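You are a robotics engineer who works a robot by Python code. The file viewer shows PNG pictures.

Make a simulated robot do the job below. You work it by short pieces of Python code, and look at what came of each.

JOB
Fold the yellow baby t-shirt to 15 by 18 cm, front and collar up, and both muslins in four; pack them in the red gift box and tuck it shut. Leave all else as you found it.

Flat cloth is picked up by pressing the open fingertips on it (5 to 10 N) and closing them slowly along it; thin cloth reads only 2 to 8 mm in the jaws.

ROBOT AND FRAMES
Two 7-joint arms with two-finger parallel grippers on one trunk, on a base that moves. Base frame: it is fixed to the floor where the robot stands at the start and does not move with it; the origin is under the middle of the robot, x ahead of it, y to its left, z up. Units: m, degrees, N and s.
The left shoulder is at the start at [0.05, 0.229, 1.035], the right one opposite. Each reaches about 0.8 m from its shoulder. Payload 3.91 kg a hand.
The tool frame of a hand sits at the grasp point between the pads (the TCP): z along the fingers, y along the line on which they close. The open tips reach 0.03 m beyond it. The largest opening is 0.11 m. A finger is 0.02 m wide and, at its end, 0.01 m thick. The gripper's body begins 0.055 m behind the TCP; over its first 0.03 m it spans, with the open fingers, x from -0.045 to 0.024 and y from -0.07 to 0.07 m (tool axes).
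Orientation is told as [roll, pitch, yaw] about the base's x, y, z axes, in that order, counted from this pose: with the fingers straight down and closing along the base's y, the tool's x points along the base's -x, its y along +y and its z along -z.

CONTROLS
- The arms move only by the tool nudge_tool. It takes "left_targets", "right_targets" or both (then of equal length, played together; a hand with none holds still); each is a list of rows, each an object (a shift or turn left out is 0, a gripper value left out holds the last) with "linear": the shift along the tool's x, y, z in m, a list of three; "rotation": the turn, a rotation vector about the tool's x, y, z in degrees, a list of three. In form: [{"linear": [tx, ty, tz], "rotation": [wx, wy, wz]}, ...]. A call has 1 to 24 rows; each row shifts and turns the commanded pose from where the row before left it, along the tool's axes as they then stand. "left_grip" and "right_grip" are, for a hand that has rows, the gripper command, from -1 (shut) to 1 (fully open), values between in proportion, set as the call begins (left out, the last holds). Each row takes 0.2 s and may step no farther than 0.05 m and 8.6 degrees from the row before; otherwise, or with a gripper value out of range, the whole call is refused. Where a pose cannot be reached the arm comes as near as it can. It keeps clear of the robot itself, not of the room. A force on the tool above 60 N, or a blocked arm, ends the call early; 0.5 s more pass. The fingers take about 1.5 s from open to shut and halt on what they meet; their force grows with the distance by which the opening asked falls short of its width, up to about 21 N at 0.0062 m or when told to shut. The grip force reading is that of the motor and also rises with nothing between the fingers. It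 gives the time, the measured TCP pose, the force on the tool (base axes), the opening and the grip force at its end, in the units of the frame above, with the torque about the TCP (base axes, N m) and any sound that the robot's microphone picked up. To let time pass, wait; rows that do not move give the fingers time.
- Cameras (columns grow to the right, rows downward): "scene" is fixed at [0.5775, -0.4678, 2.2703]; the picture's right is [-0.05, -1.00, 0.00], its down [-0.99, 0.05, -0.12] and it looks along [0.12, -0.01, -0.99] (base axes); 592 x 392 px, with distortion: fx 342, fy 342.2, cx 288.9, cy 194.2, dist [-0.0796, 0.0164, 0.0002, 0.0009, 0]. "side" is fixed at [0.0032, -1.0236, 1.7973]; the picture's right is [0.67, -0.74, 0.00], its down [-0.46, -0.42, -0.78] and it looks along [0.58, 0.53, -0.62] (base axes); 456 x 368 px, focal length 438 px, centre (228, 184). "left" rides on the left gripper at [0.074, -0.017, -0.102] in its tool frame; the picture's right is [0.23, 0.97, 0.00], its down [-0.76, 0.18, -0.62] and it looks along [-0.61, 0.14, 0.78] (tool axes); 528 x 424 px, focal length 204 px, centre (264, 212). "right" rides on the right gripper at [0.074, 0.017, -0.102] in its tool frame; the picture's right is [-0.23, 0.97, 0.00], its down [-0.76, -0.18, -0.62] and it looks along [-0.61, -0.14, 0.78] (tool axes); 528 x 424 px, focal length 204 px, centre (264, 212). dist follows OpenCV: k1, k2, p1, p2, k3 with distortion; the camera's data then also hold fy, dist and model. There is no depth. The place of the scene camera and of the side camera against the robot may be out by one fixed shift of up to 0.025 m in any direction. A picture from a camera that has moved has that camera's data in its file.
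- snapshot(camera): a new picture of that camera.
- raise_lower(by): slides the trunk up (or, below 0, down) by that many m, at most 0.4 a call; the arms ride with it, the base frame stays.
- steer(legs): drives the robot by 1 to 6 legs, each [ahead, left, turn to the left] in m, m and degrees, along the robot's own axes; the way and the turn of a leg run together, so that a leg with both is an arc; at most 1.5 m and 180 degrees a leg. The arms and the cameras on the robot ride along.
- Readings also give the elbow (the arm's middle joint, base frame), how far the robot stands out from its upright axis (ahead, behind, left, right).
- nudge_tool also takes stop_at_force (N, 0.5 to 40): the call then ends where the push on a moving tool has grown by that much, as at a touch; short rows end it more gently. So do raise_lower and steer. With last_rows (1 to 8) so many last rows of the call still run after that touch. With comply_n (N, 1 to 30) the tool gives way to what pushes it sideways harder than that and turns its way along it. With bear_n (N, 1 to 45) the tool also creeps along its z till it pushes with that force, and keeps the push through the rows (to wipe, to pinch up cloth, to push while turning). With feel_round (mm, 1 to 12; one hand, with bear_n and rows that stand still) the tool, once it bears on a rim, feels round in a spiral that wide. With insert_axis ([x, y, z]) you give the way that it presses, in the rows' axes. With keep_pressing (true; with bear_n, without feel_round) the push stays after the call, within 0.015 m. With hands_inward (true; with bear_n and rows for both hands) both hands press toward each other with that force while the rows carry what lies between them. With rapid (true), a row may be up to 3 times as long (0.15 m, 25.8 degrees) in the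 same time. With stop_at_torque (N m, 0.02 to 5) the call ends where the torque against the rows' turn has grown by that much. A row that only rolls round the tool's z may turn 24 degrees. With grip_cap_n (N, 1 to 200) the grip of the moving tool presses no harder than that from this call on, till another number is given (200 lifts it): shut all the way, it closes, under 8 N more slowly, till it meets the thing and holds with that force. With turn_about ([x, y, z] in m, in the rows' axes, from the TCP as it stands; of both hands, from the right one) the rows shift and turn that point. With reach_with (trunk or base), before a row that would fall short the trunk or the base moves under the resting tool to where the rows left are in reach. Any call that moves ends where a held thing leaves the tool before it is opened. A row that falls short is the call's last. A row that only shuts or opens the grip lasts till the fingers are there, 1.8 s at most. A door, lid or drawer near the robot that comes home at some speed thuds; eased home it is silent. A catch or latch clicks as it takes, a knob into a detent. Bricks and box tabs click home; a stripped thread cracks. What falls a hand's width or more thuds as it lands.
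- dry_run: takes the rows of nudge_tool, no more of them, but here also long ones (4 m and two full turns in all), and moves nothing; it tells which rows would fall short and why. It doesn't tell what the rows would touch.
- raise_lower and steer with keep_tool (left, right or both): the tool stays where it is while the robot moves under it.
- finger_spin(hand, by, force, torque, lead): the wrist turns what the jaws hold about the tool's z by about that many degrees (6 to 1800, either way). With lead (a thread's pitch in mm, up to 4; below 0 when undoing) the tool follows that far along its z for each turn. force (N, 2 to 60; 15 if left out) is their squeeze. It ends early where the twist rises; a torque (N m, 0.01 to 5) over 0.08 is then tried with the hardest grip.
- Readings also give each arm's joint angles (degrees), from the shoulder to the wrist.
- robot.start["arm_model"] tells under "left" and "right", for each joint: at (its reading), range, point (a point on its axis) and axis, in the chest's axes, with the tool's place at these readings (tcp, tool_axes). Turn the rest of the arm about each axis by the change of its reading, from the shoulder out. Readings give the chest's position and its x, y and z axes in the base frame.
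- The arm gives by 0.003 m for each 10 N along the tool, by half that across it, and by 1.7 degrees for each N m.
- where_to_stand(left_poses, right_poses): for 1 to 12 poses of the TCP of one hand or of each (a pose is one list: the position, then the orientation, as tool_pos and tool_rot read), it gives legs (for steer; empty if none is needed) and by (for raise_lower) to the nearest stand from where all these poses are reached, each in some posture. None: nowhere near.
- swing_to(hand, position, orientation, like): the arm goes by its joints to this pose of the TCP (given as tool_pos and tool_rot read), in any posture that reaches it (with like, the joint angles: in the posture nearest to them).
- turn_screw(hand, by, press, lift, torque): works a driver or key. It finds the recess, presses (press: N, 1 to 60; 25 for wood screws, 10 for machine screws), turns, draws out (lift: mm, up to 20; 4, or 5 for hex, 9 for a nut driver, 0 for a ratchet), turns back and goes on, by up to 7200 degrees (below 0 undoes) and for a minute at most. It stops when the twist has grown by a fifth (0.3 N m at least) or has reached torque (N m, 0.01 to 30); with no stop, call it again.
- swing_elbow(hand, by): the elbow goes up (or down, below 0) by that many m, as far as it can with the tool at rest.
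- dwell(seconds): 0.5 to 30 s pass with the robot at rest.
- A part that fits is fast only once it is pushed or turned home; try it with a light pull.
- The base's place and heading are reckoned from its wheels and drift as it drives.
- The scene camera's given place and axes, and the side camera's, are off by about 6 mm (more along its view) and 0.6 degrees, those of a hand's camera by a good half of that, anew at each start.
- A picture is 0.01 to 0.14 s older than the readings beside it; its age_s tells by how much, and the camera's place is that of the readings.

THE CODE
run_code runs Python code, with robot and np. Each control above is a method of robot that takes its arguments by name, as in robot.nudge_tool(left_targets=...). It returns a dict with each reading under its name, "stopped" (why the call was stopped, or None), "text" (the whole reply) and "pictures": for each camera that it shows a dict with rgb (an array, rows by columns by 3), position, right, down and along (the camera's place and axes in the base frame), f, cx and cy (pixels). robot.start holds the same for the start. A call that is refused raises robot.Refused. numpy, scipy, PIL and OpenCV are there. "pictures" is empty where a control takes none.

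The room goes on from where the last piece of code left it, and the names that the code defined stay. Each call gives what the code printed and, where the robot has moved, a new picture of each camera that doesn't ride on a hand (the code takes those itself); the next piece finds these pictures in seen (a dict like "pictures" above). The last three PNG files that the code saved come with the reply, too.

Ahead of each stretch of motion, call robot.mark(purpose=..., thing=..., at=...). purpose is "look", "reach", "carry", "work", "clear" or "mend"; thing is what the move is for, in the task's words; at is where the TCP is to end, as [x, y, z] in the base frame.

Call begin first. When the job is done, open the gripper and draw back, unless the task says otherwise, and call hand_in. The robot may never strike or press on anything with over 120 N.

Request:
begin()

```text
The code runs in /workdir/runs/start0.
time: 0.0
left_tool_pos: [0.4696, 0.0935, 0.9806]
left_tool_rot: [-0.2, 0.5, -0.2]
left_ft_force: [0.0, 0.0, 0.0]
left_moment: [0.0, 0.0, 0.0]
left_finger_gap: 0.1102
left_finger_force: 0.1
left_joint angles: [109.1, 26.8, -91.7, 89.1, 107.6, -97.1, 63.1]
left_elbow: [0.3199, 0.351, 1.1279]
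right_tool_pos: [0.3335, -0.2463, 0.9594]
right_tool_rot: [0.0, 0.5, 0.2]
right_ft_force: [0.0, 0.0, 0.0]
right_moment: [0.0, 0.0, 0.0]
right_finger_gap: 0.1102
right_finger_force: 0.0
right_joint angles: [119.7, 64.8, -98.8, 127.0, -68.6, 97.2, -117.6]
right_elbow: [0.182, -0.501, 1.106]
trunk travel left (down, up): [-0.255, 0.248]
robot x, y, heading: [-0.0034, 0.0051, -0.2]
stands out: [0.52, 0.3, 0.41, 0.56]
chest position: [-0.0, 0.0, 1.0346]
chest axes: [[1.0, 0.0, 0.0], [0.0, 1.0, 0.0], [0.0, 0.0, 1.0]]
at 0 s; pictures: scene, side
```

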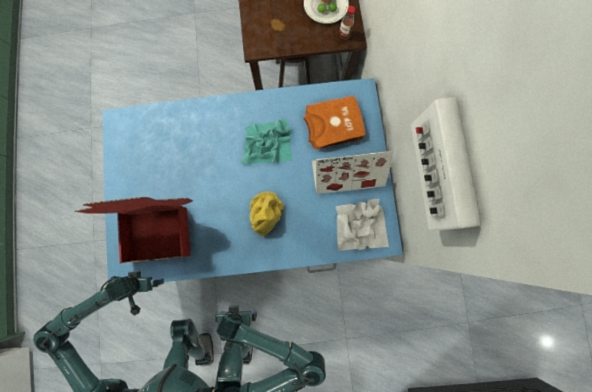

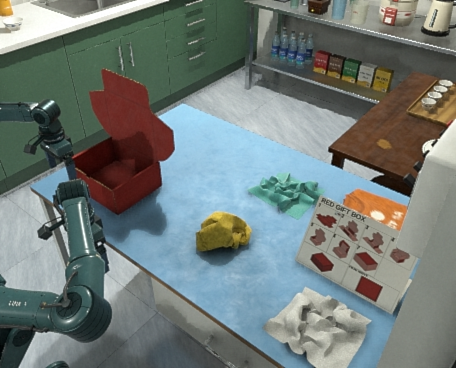

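```python
from PIL import Image
import cv2, json
S=robot.start
print(S.keys())
for k,v in S.items():
    if k not in('pictures','text'): print(k,v)
for n,p in S['pictures'].items():
    print(n,{k:v for k,v in p.items() if k!='rgb'})
def save(p,name,box=None,s=3):
    im=Image.fromarray(p['rgb'] if isinstance(p,dict) else p)
    if box: im=im.crop(box)
    im=im.resize((int(im.width*s),int(im.height*s)),Image.BICUBIC)
    im.save(name)
save(S['pictures']['scene'],'a.png',(60,60,420,300),4)
save(S['pictures']['side'],'b.png',(270,170,440,330),7)
save(S['pictures']['side'],'c.png',(40,50,290,280),5)
```

```text
dict_keys(['stopped', 'text', 'time', 'left_tool_pos', 'left_tool_rot', 'left_ft_force', 'left_moment', 'left_finger_gap', 'left_finger_force', 'left_joint angles', 'left_elbow', 'right_tool_pos', 'right_tool_rot', 'right_ft_force', 'right_moment', 'right_finger_gap', 'right_finger_force', 'right_joint angles', 'right_elbow', 'trunk travel left (down, up)', 'robot x, y, heading', 'stands out', 'chest position', 'chest axes', 'pictures', 'arm_model'])
stopped None
time 0.0
left_tool_pos [0.4696, 0.0935, 0.9806]
left_tool_rot [-0.2, 0.5, -0.2]
left_ft_force [0.0, 0.0, 0.0]
left_moment [0.0, 0.0, 0.0]
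left_finger_gap 0.1102
left_finger_force 0.1
left_joint angles [109.1, 26.8, -91.7, 89.1, 107.6, -97.1, 63.1]
left_elbow [0.3199, 0.351, 1.1279]
right_tool_pos [0.3335, -0.2463, 0.9594]
right_tool_rot [0.0, 0.5, 0.2]
right_ft_force [0.0, 0.0, 0.0]
right_moment [0.0, 0.0, 0.0]
right_finger_gap 0.1102
right_finger_force 0.0
right_joint angles [119.7, 64.8, -98.8, 127.0, -68.6, 97.2, -117.6]
right_elbow [0.182, -0.501, 1.106]
trunk travel left (down, up) [-0.255, 0.248]
robot x, y, heading [-0.0034, 0.0051, -0.2]
stands out [0.52, 0.3, 0.41, 0.56]
chest position [-0.0, 0.0, 1.0346]
chest axes [[1.0, 0.0, 0.0], [0.0, 1.0, 0.0], [0.0, 0.0, 1.0]]
arm_model {'left': {'at': [109.13, 26.76, -91.66, 89.14, 107.56, -97.15, 63.05], 'range': [[-66.0, 170.0], [-23.0, 147.0], [-147.0, 147.0], [2.0, 144.0], [-164.0, 164.0], [-115.0, 115.0], [-172.0, 172.0]], 'point': [[0.05, 0.1646, 0.0], [0.05, 0.229, 0.0], [0.1285, 0.2709, 0.0272], [0.3202, 0.3507, 0.0931], [0.3799, 0.275, 0.1109], [0.4711, 0.0943, 0.1363], [0.4707, 0.094, 0.0813]], 'axis': [[0.0, -1.0, 0.0], [-0.3276, 0.0, 0.9448], [-0.8436, -0.4502, -0.2926], [0.3152, 0.0258, -0.9487], [-0.4472, 0.8857, -0.1245], [-0.8931, -0.4497, 0.0091], [0.008, 0.0042, 1.0]], 'slides': [False, False, False, False, False, False, False], 'tcp': [0.4696, 0.0935, -0.0537], 'tool_axes': [[-1.0, 0.0039, 0.008], [0.0038, 1.0, -0.0042], [-0.008, -0.0042, -1.0]]}, 'right': {'at': [119.67, 64.82, -98.81, 127.05, -68.6, 97.16, -117.58], 'range': [[-66.0, 170.0], [-23.0, 147.0], [-147.0, 147.0], [2.0, 144.0], [-164.0, 164.0], [-115.0, 115.0], [-172.0, 172.0]], 'point': [[0.05, -0.1646, 0.0], [0.05, -0.229, 0.0], [0.0844, -0.3132, 0.0196], [0.1816, -0.5011, 0.0715], [0.2418, -0.426, 0.0901], [0.3352, -0.2463, 0.1146], [0.3347, -0.2463, 0.0596]], 'axis': [[0.0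, -1.0, 0.0], [0.495, 0.0, -0.8689], [0.3696, -0.905, 0.2106], [-0.3687, 0.0651, 0.9272], [0.4581, 0.8807, 0.1203], [-0.8876, 0.4605, 0.0081], [-0.0093, -0.0002, -1.0]], 'slides': [False, False, False, False, False, False, False], 'tcp': [0.3335, -0.2463, -0.0753], 'tool_axes': [[-1.0, -0.0028, 0.0093], [-0.0028, 1.0, -0.0002], [-0.0093, -0.0002, -1.0]]}}
scene {'position': array([ 0.5775, -0.4678,  2.2703]), 'right': array([-0.0527, -0.9986,  0.    ]), 'down': array([-0.991 ,  0.0523, -0.1233]), 'along': array([ 0.1232, -0.0065, -0.9924]), 'f': 342.0, 'cx': 288.9, 'cy': 194.2, 'fy': 342.2, 'dist': array([-0.0796,  0.0164,  0.0002,  0.0009,  0.    ]), 'model': 'radial', 'age_s': 0.084}
right {'position': array([ 0.2615, -0.2305,  1.0622]), 'right': array([ 0.2239,  0.9746, -0.003 ]), 'down': array([ 0.7671, -0.1743,  0.6174]), 'along': array([ 0.6012, -0.1405, -0.7866]), 'f': 204.0, 'cx': 264.0, 'cy': 212.0, 'age_s': 0.112}
left {'position': array([0.3964, 0.0775, 1.0842]), 'right': array([-0.2242,  0.9745, -0.0035]), 'down': array([0.7664, 0.1785, 0.6171]), 'along': array([ 0.602 ,  0.1357, -0.7868]), 'f': 204.0, 'cx': 264.0, 'cy': 212.0, 'age_s': 0.088}
side {'position': array([ 0.0032, -1.0236,  1.7973]), 'right': array([ 0.6719, -0.7406,  0.    ]), 'down': array([-0.4616, -0.4188, -0.782 ]), 'along': array([ 0.5792,  0.5254, -0.6233]), 'f': 438.3, 'cx': 228.0, 'cy': 184.0, 'age_s': 0.096}
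at 0 s; pictures: a.png, b.png, c.png
```

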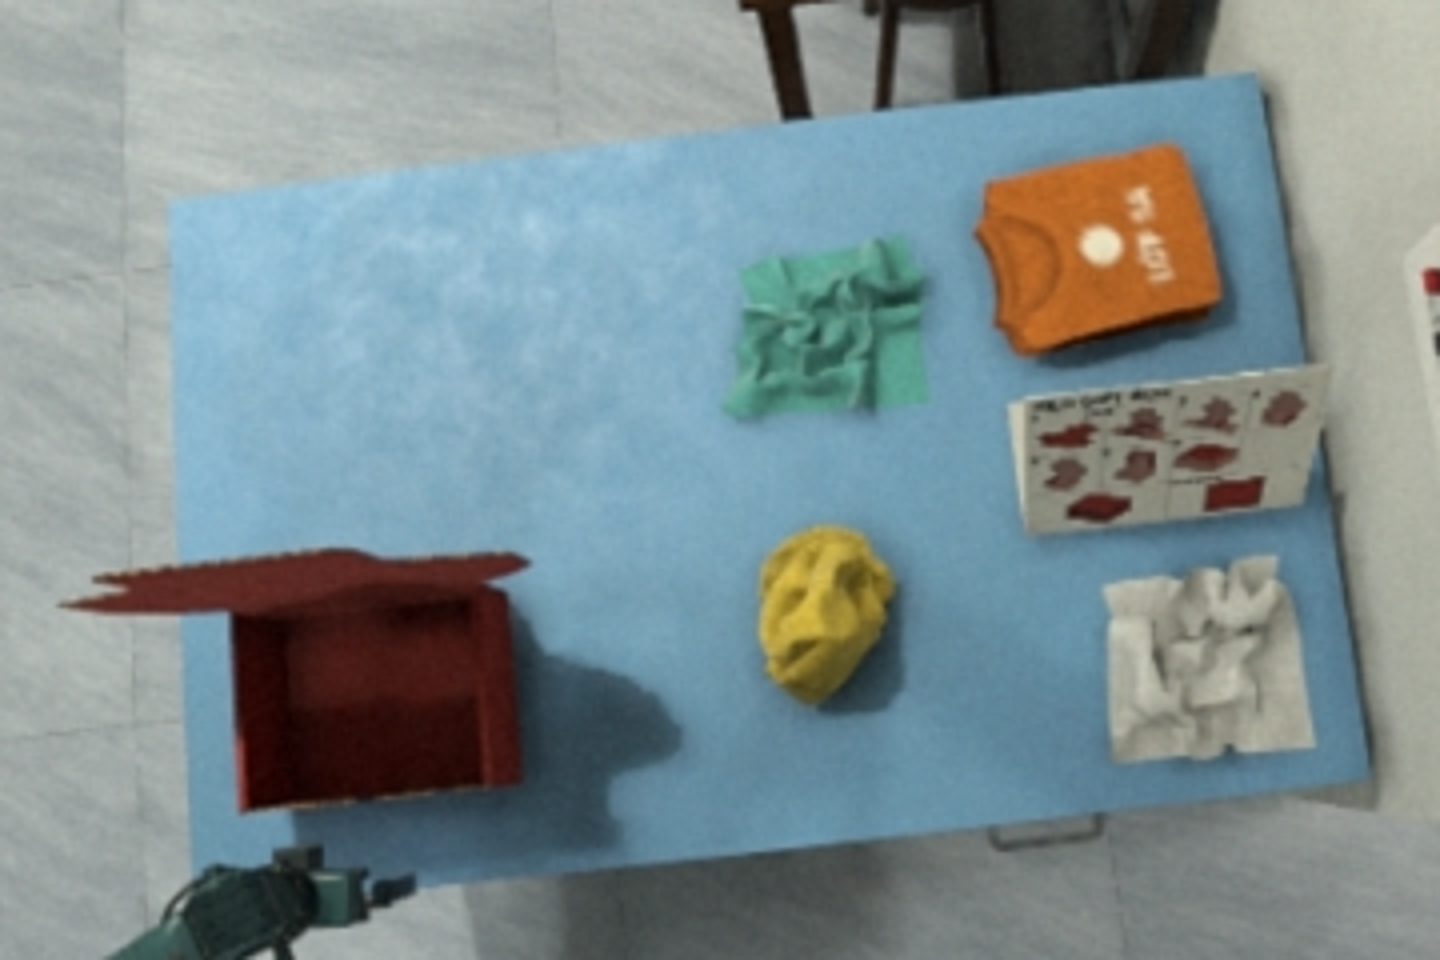

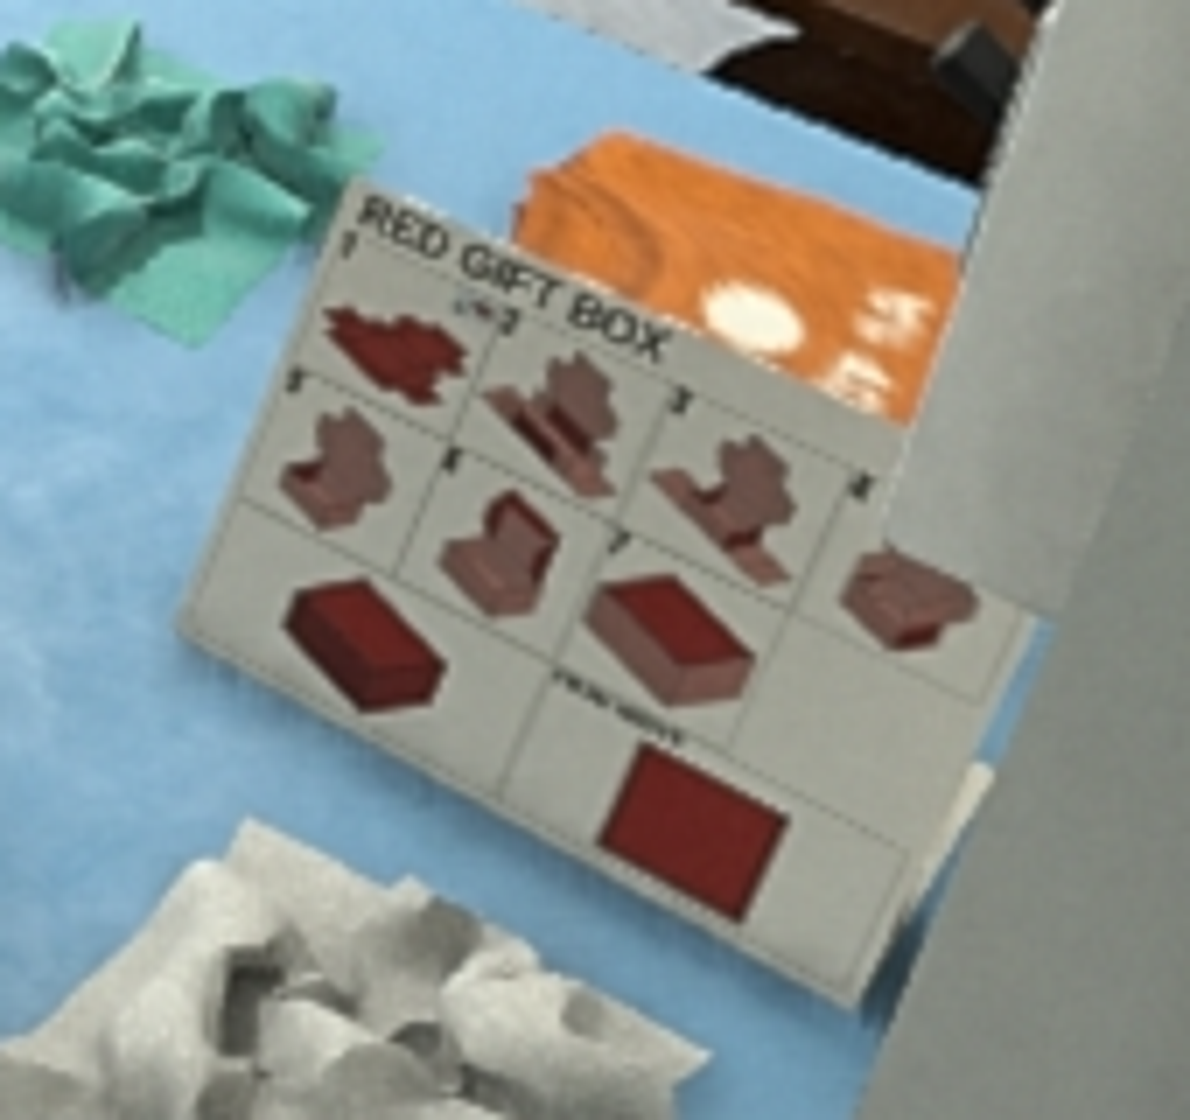

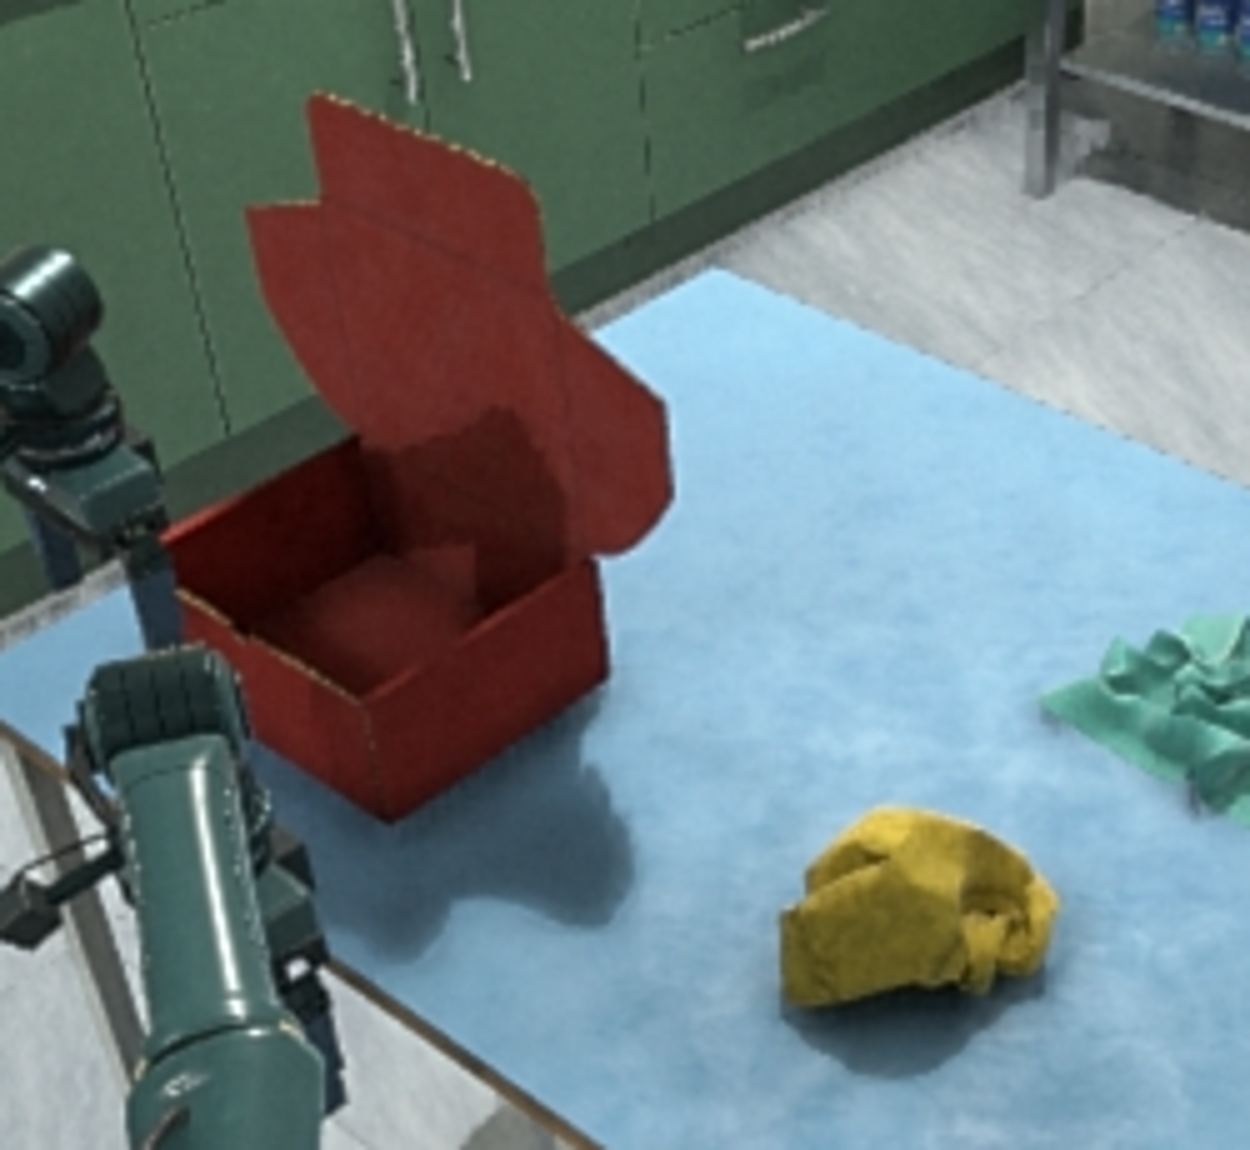

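```python
def ray(p,u,v):
    fy=p.get('fy',p['f'])
    if 'dist' in p:
        K=np.array([[p['f'],0,p['cx']],[0,fy,p['cy']],[0,0,1.]])
        x,y=cv2.undistortPoints(np.array([[[u,v]]],float),K,np.array(p['dist'],float))[0,0]
    else: x,y=(u-p['cx'])/p['f'],(v-p['cy'])/fy
    d=np.array(p['along'])+x*np.array(p['right'])+y*np.array(p['down'])
    return np.array(p['position'],float),d/np.linalg.norm(d)
def onz(p,u,v,z):
    o,d=ray(p,u,v); return o+d*(z-o[2])/d[2]
def proj(p,P):
    P=np.atleast_2d(np.array(P,float))-p['position']
    z=P@p['along']; x=P@p['right']/z; y=P@p['down']/z
    if 'dist' in p:
        k1,k2,p1,p2,k3=p['dist']; r2=x*x+y*y; f=1+k1*r2+k2*r2*r2+k3*r2**3
        x,y=x*f+2*p1*x*y+p2*(r2+2*x*x), y*f+p1*(r2+2*y*y)+2*p2*x*y
    return np.stack([p['cx']+p['f']*x,p['cy']+p.get('fy',p['f'])*y],-1)
def tri(*obs):
    A=np.zeros((3,3));b=np.zeros(3);rs=[]
    for p,u,v in obs:
        o,d=ray(p,u,v);M=np.eye(3)-np.outer(d,d);A+=M;b+=M@o;rs.append((o,M))
    X=np.linalg.solve(A,b)
    return X.round(4),[round(float(np.linalg.norm(M@(X-o))),4) for o,M in rs]
P0=S['pictures']; sc=P0['scene']; sd=P0['side']
print('far left corner',tri((sc,60+170/4,60+203/4),(sd,40+717/5,50+268/5)))
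print('box FR top',tri((sc,60+521/4,60+781/4),(sd,40+366/5,50+700/5)))
print('box BR top',tri((sc,60+505/4,60+592/4),(sd,40+594/5,50+560/5)))
print('green corner',tri((sc,60+725/4,60+408/4),(sd,40+1040/5,50+700/5)))
print('green corner2',tri((sc,60+929/4,60+403/4),(sd,270+193/7,170+346/7)))
print('white corner',tri((sc,60+1104/4,60+584/4),(sd,270+250/7,170+818/7)))
save(P0['left'],'a.png',None,2.5);save(P0['right'],'b.png',None,2.5);save(sd,'c.png',None,3)
```

```text
far left corner (array([1.1788, 0.3275, 0.8457]), [0.0089, 0.0089])
box FR top (array([ 0.5249, -0.0888,  0.9656]), [0.0016, 0.0016])
box BR top (array([ 0.7077, -0.0797,  0.9672]), [0.0014, 0.0014])
green corner (array([ 0.9085, -0.2862,  0.8413]), [0.0067, 0.0067])
green corner2 (array([ 0.8994, -0.5021,  0.8453]), [0.0041, 0.0041])
white corner (array([ 0.6959, -0.6733,  0.8473]), [0.0028, 0.0028])
at 0 s; pictures: a.png, b.png, c.png
```

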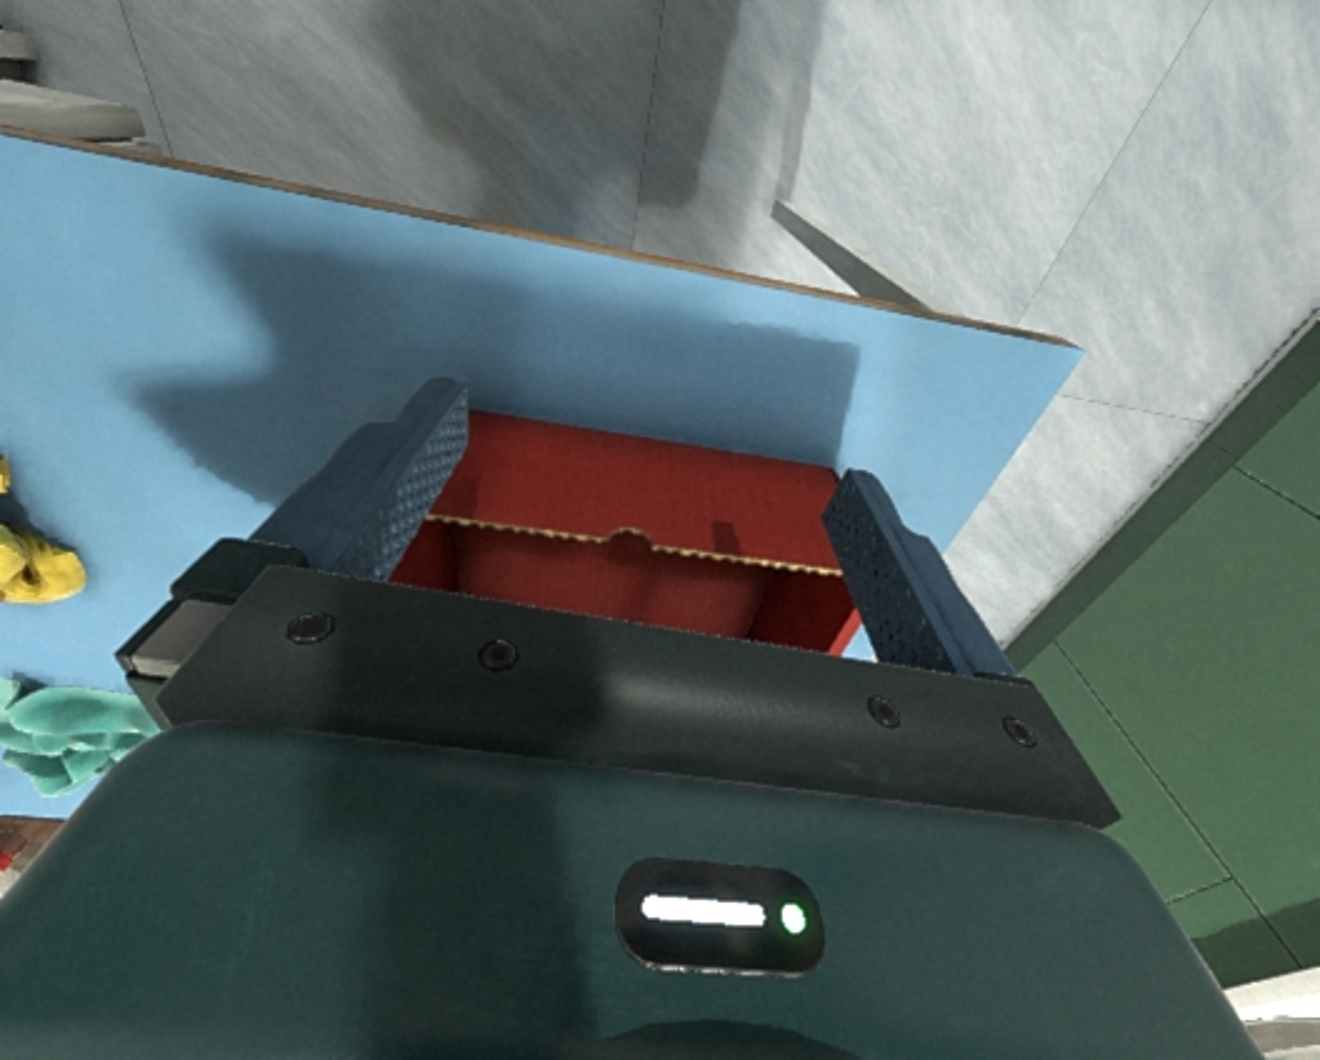

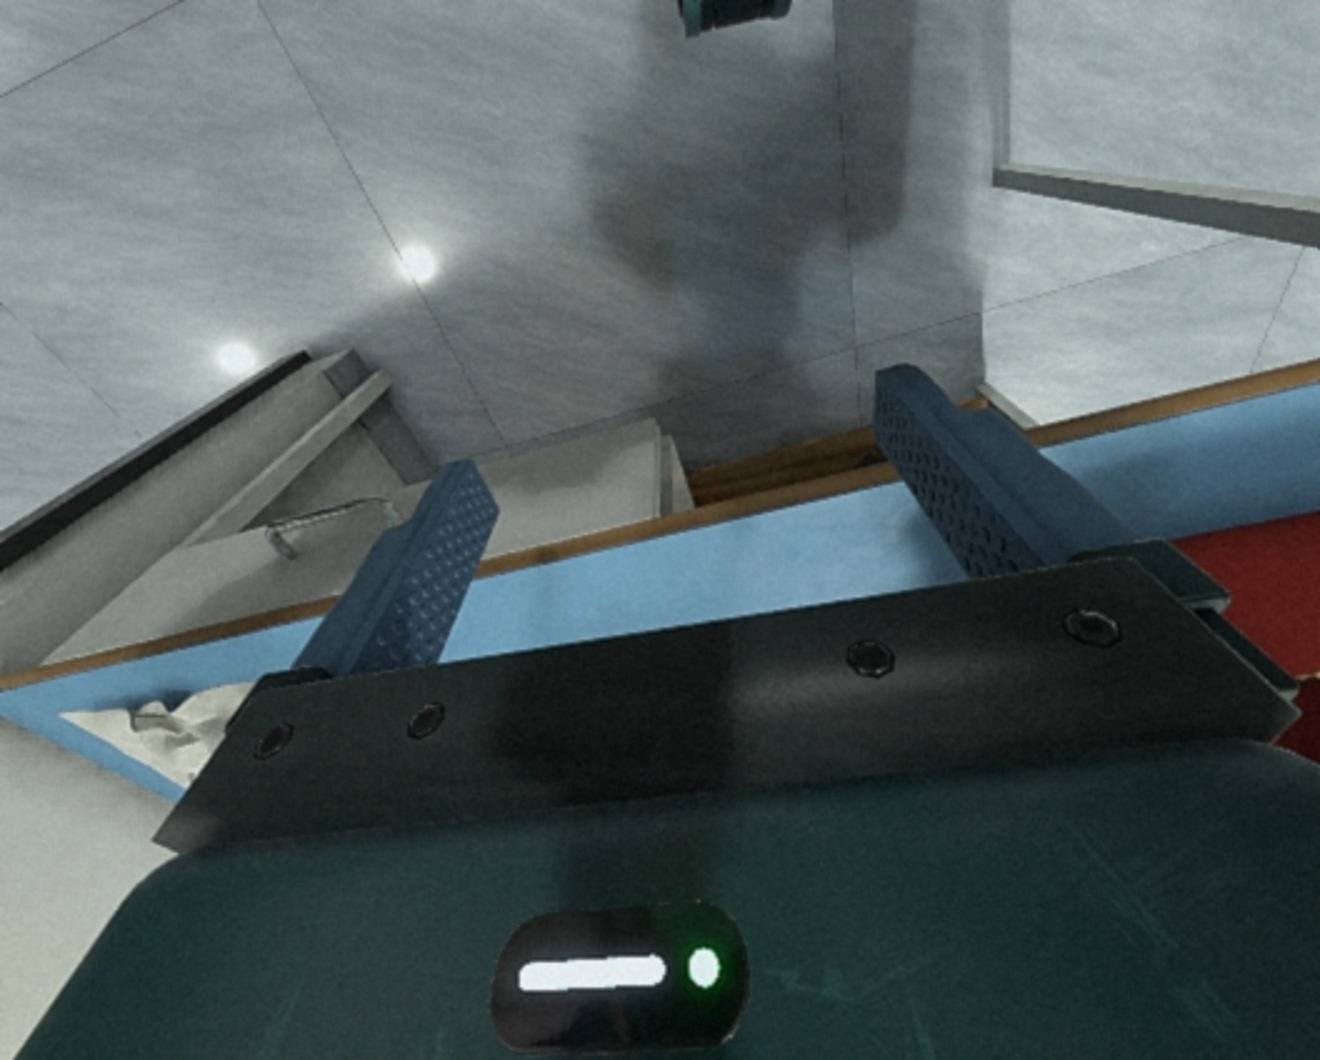

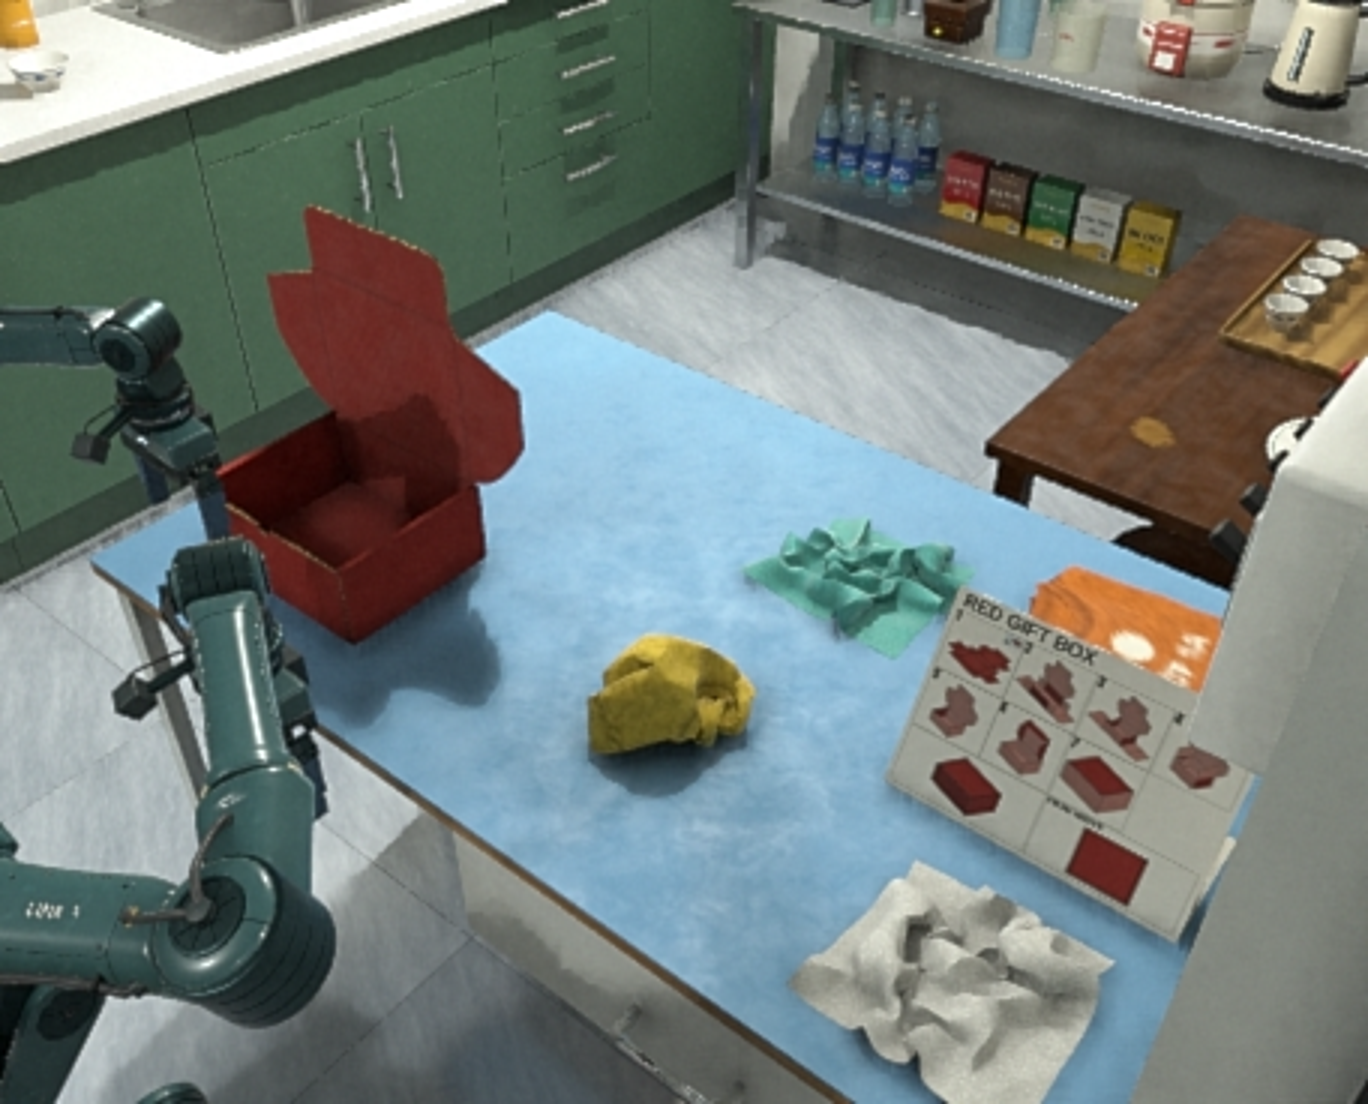

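```python
from PIL import ImageDraw
ZT=0.845
def ortho(p,name=None,xr=(0.4,1.25),yr=(-1.0,0.4),z=None,ppm=1000,grid=0.1,marks=(),gain=1.0):
    z=ZT if z is None else z
    H=int(round((xr[1]-xr[0])*ppm));W=int(round((yr[1]-yr[0])*ppm))
    X=xr[1]-(np.arange(H)+.5)/ppm;Y=yr[1]-(np.arange(W)+.5)/ppm
    XX,YY=np.meshgrid(X,Y,indexing='ij')
    PP=np.stack([XX.ravel(),YY.ravel(),np.full(H*W,z)],1)
    uv=proj(p,PP)
    uv[((PP-p['position'])@p['along'])<0.01]=-100
    uv=uv.reshape(H,W,2).astype(np.float32)
    im=cv2.remap(p['rgb'],uv[...,0],uv[...,1],cv2.INTER_CUBIC)
    if gain!=1: im=np.clip(im*gain,0,255).astype(np.uint8)
    if name is None: return im
    I=Image.fromarray(im);d=ImageDraw.Draw(I,'RGBA')
    if grid:
        for x in np.arange(np.ceil(xr[0]/grid-1e-6)*grid,xr[1],grid):
            r=(xr[1]-x)*ppm;d.line([(0,r),(W,r)],fill=(0,0,0,60));d.text((2,r-11),'%.2f'%x,fill=(255,0,0,255))
        for y in np.arange(np.ceil(yr[0]/grid-1e-6)*grid,yr[1],grid):
            c=(yr[1]-y)*ppm;d.line([(c,0),(c,H)],fill=(0,0,0,60));d.text((c+2,2),'%.2f'%y,fill=(255,0,0,255))
    for m in marks:
        c=(yr[1]-m[1])*ppm;r=(xr[1]-m[0])*ppm;d.ellipse([c-4,r-4,c+4,r+4],outline=(255,0,255,255),width=2)
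    I.save(name)
ortho(sc,'a.png');ortho(sd,'b.png')
print('table FL', tri((P0['left'],1082/2.5,349/2.5),(sd,92/3,560/3)))
print('white near-right corner', tri((P0['right'],60/2.5,713/2.5),(sc,60+1315/4,60+746/4)))
print('box FL bottom',onz(P0['left'],836/2.5,469/2.5,ZT), 'FR bottom', onz(sd,40+392/5,50+822/5,ZT))
print('lid top', tri((sc,60+95/4,60+580/4),(sd,40+310/5,50+95/5)), tri((sc,60+60/4,60+605/4),(sd,40+248/5,50+208/5)))
```

```text
table FL (array([0.4332, 0.3139, 0.8147]), [0.0023, 0.0023])
white near-right corner (array([ 0.5322, -0.8808,  0.8   ]), [0.0229, 0.0229])
box FL bottom [0.51656972 0.20257865 0.845     ] FR bottom [ 0.53613517 -0.06566932  0.845     ]
lid top (array([0.7146, 0.1797, 1.2082]), [0.0073, 0.0073]) (array([0.7084, 0.2796, 1.0973]), [0.0081, 0.0081])
at 0 s; pictures: a.png, b.png
```

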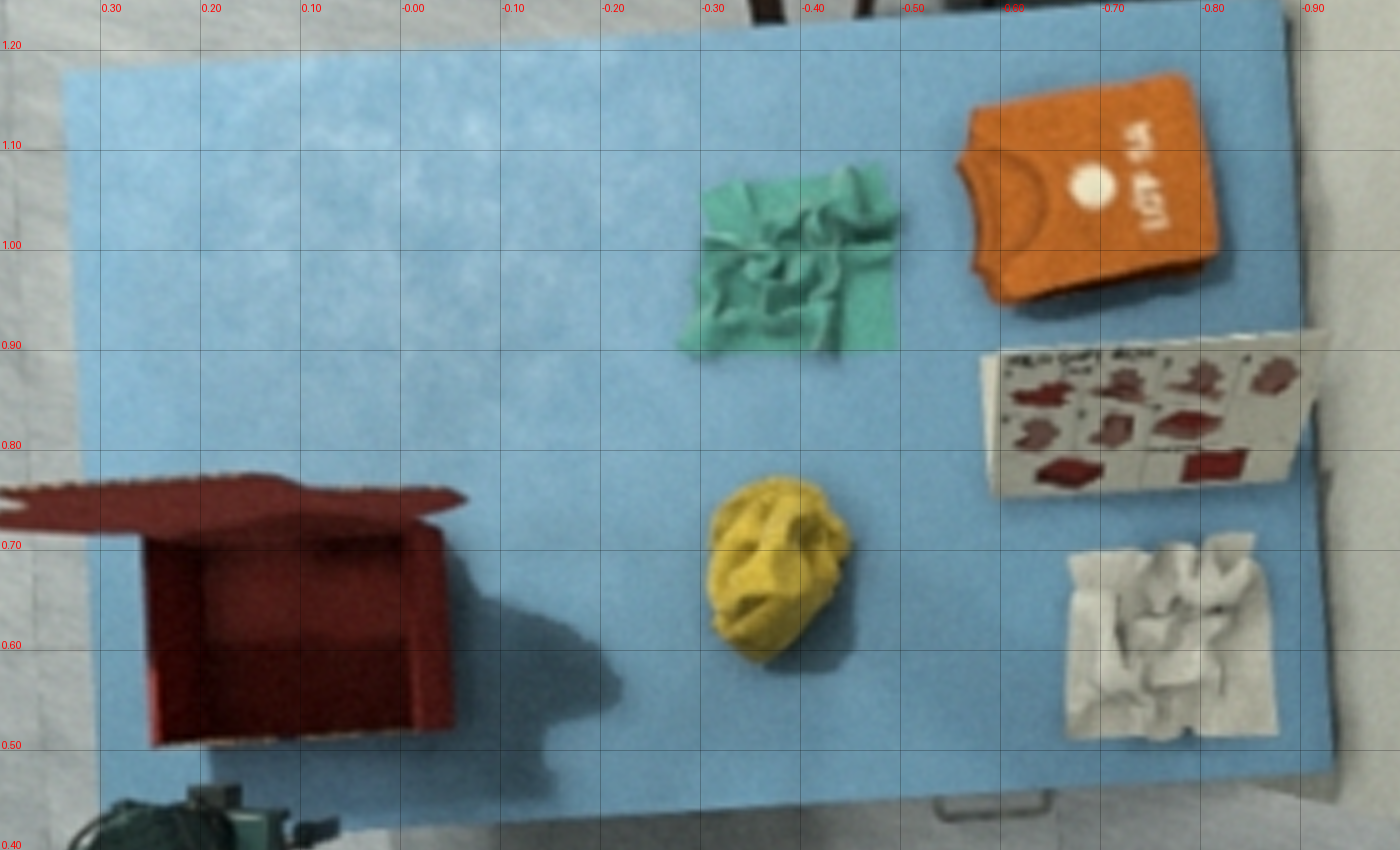

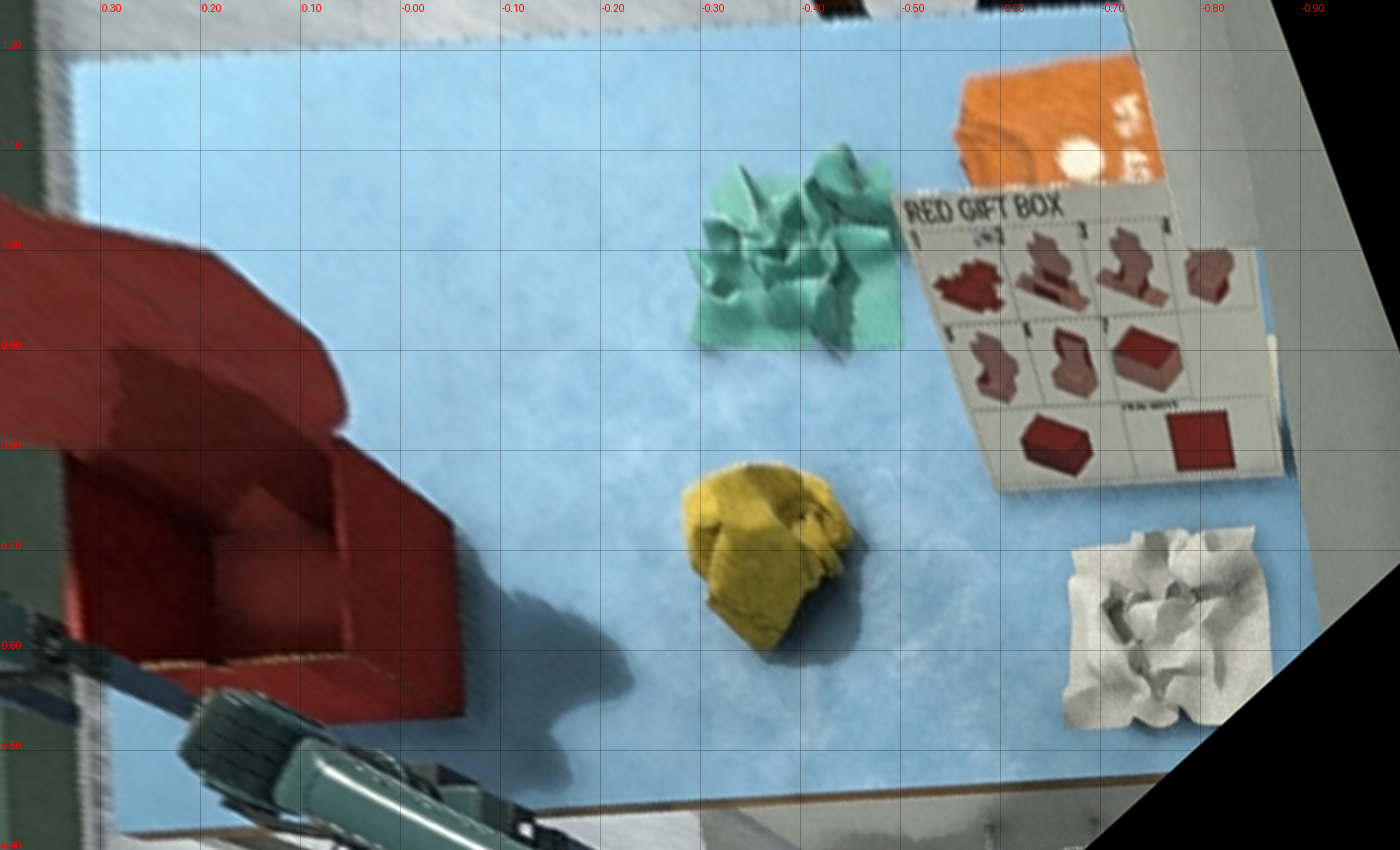

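```python
def avg(cam,n=6):
    ps=[robot.snapshot(camera=cam) for i in range(n)]
    ps=[(q['pictures'][cam] if 'pictures' in q else q) for q in ps]
    p=dict(ps[-1]);p['rgb']=np.mean([q['rgb'].astype(float) for q in ps],0).round().astype(np.uint8);return p
r=robot.snapshot(camera='scene');print(r.keys(), r.get('time'))
A=avg('scene');B=avg('side')
save(A,'a.png',(0,240,420,392),3.5)
I=Image.new('RGB',(1500,750))
I.paste(Image.fromarray(A['rgb']).crop((240,185,295,240)).resize((750,750),Image.LANCZOS),(0,0))
I.paste(Image.fromarray(B['rgb']).crop((188,197,260,269)).resize((750,750),Image.LANCZOS),(750,0));I.save('b.png')
save(A,'c.png',None,2.5)
```

```text
dict_keys(['stopped', 'text', 'taken', 'pictures']) None
at 0 s; pictures: a.png, b.png, c.png
```

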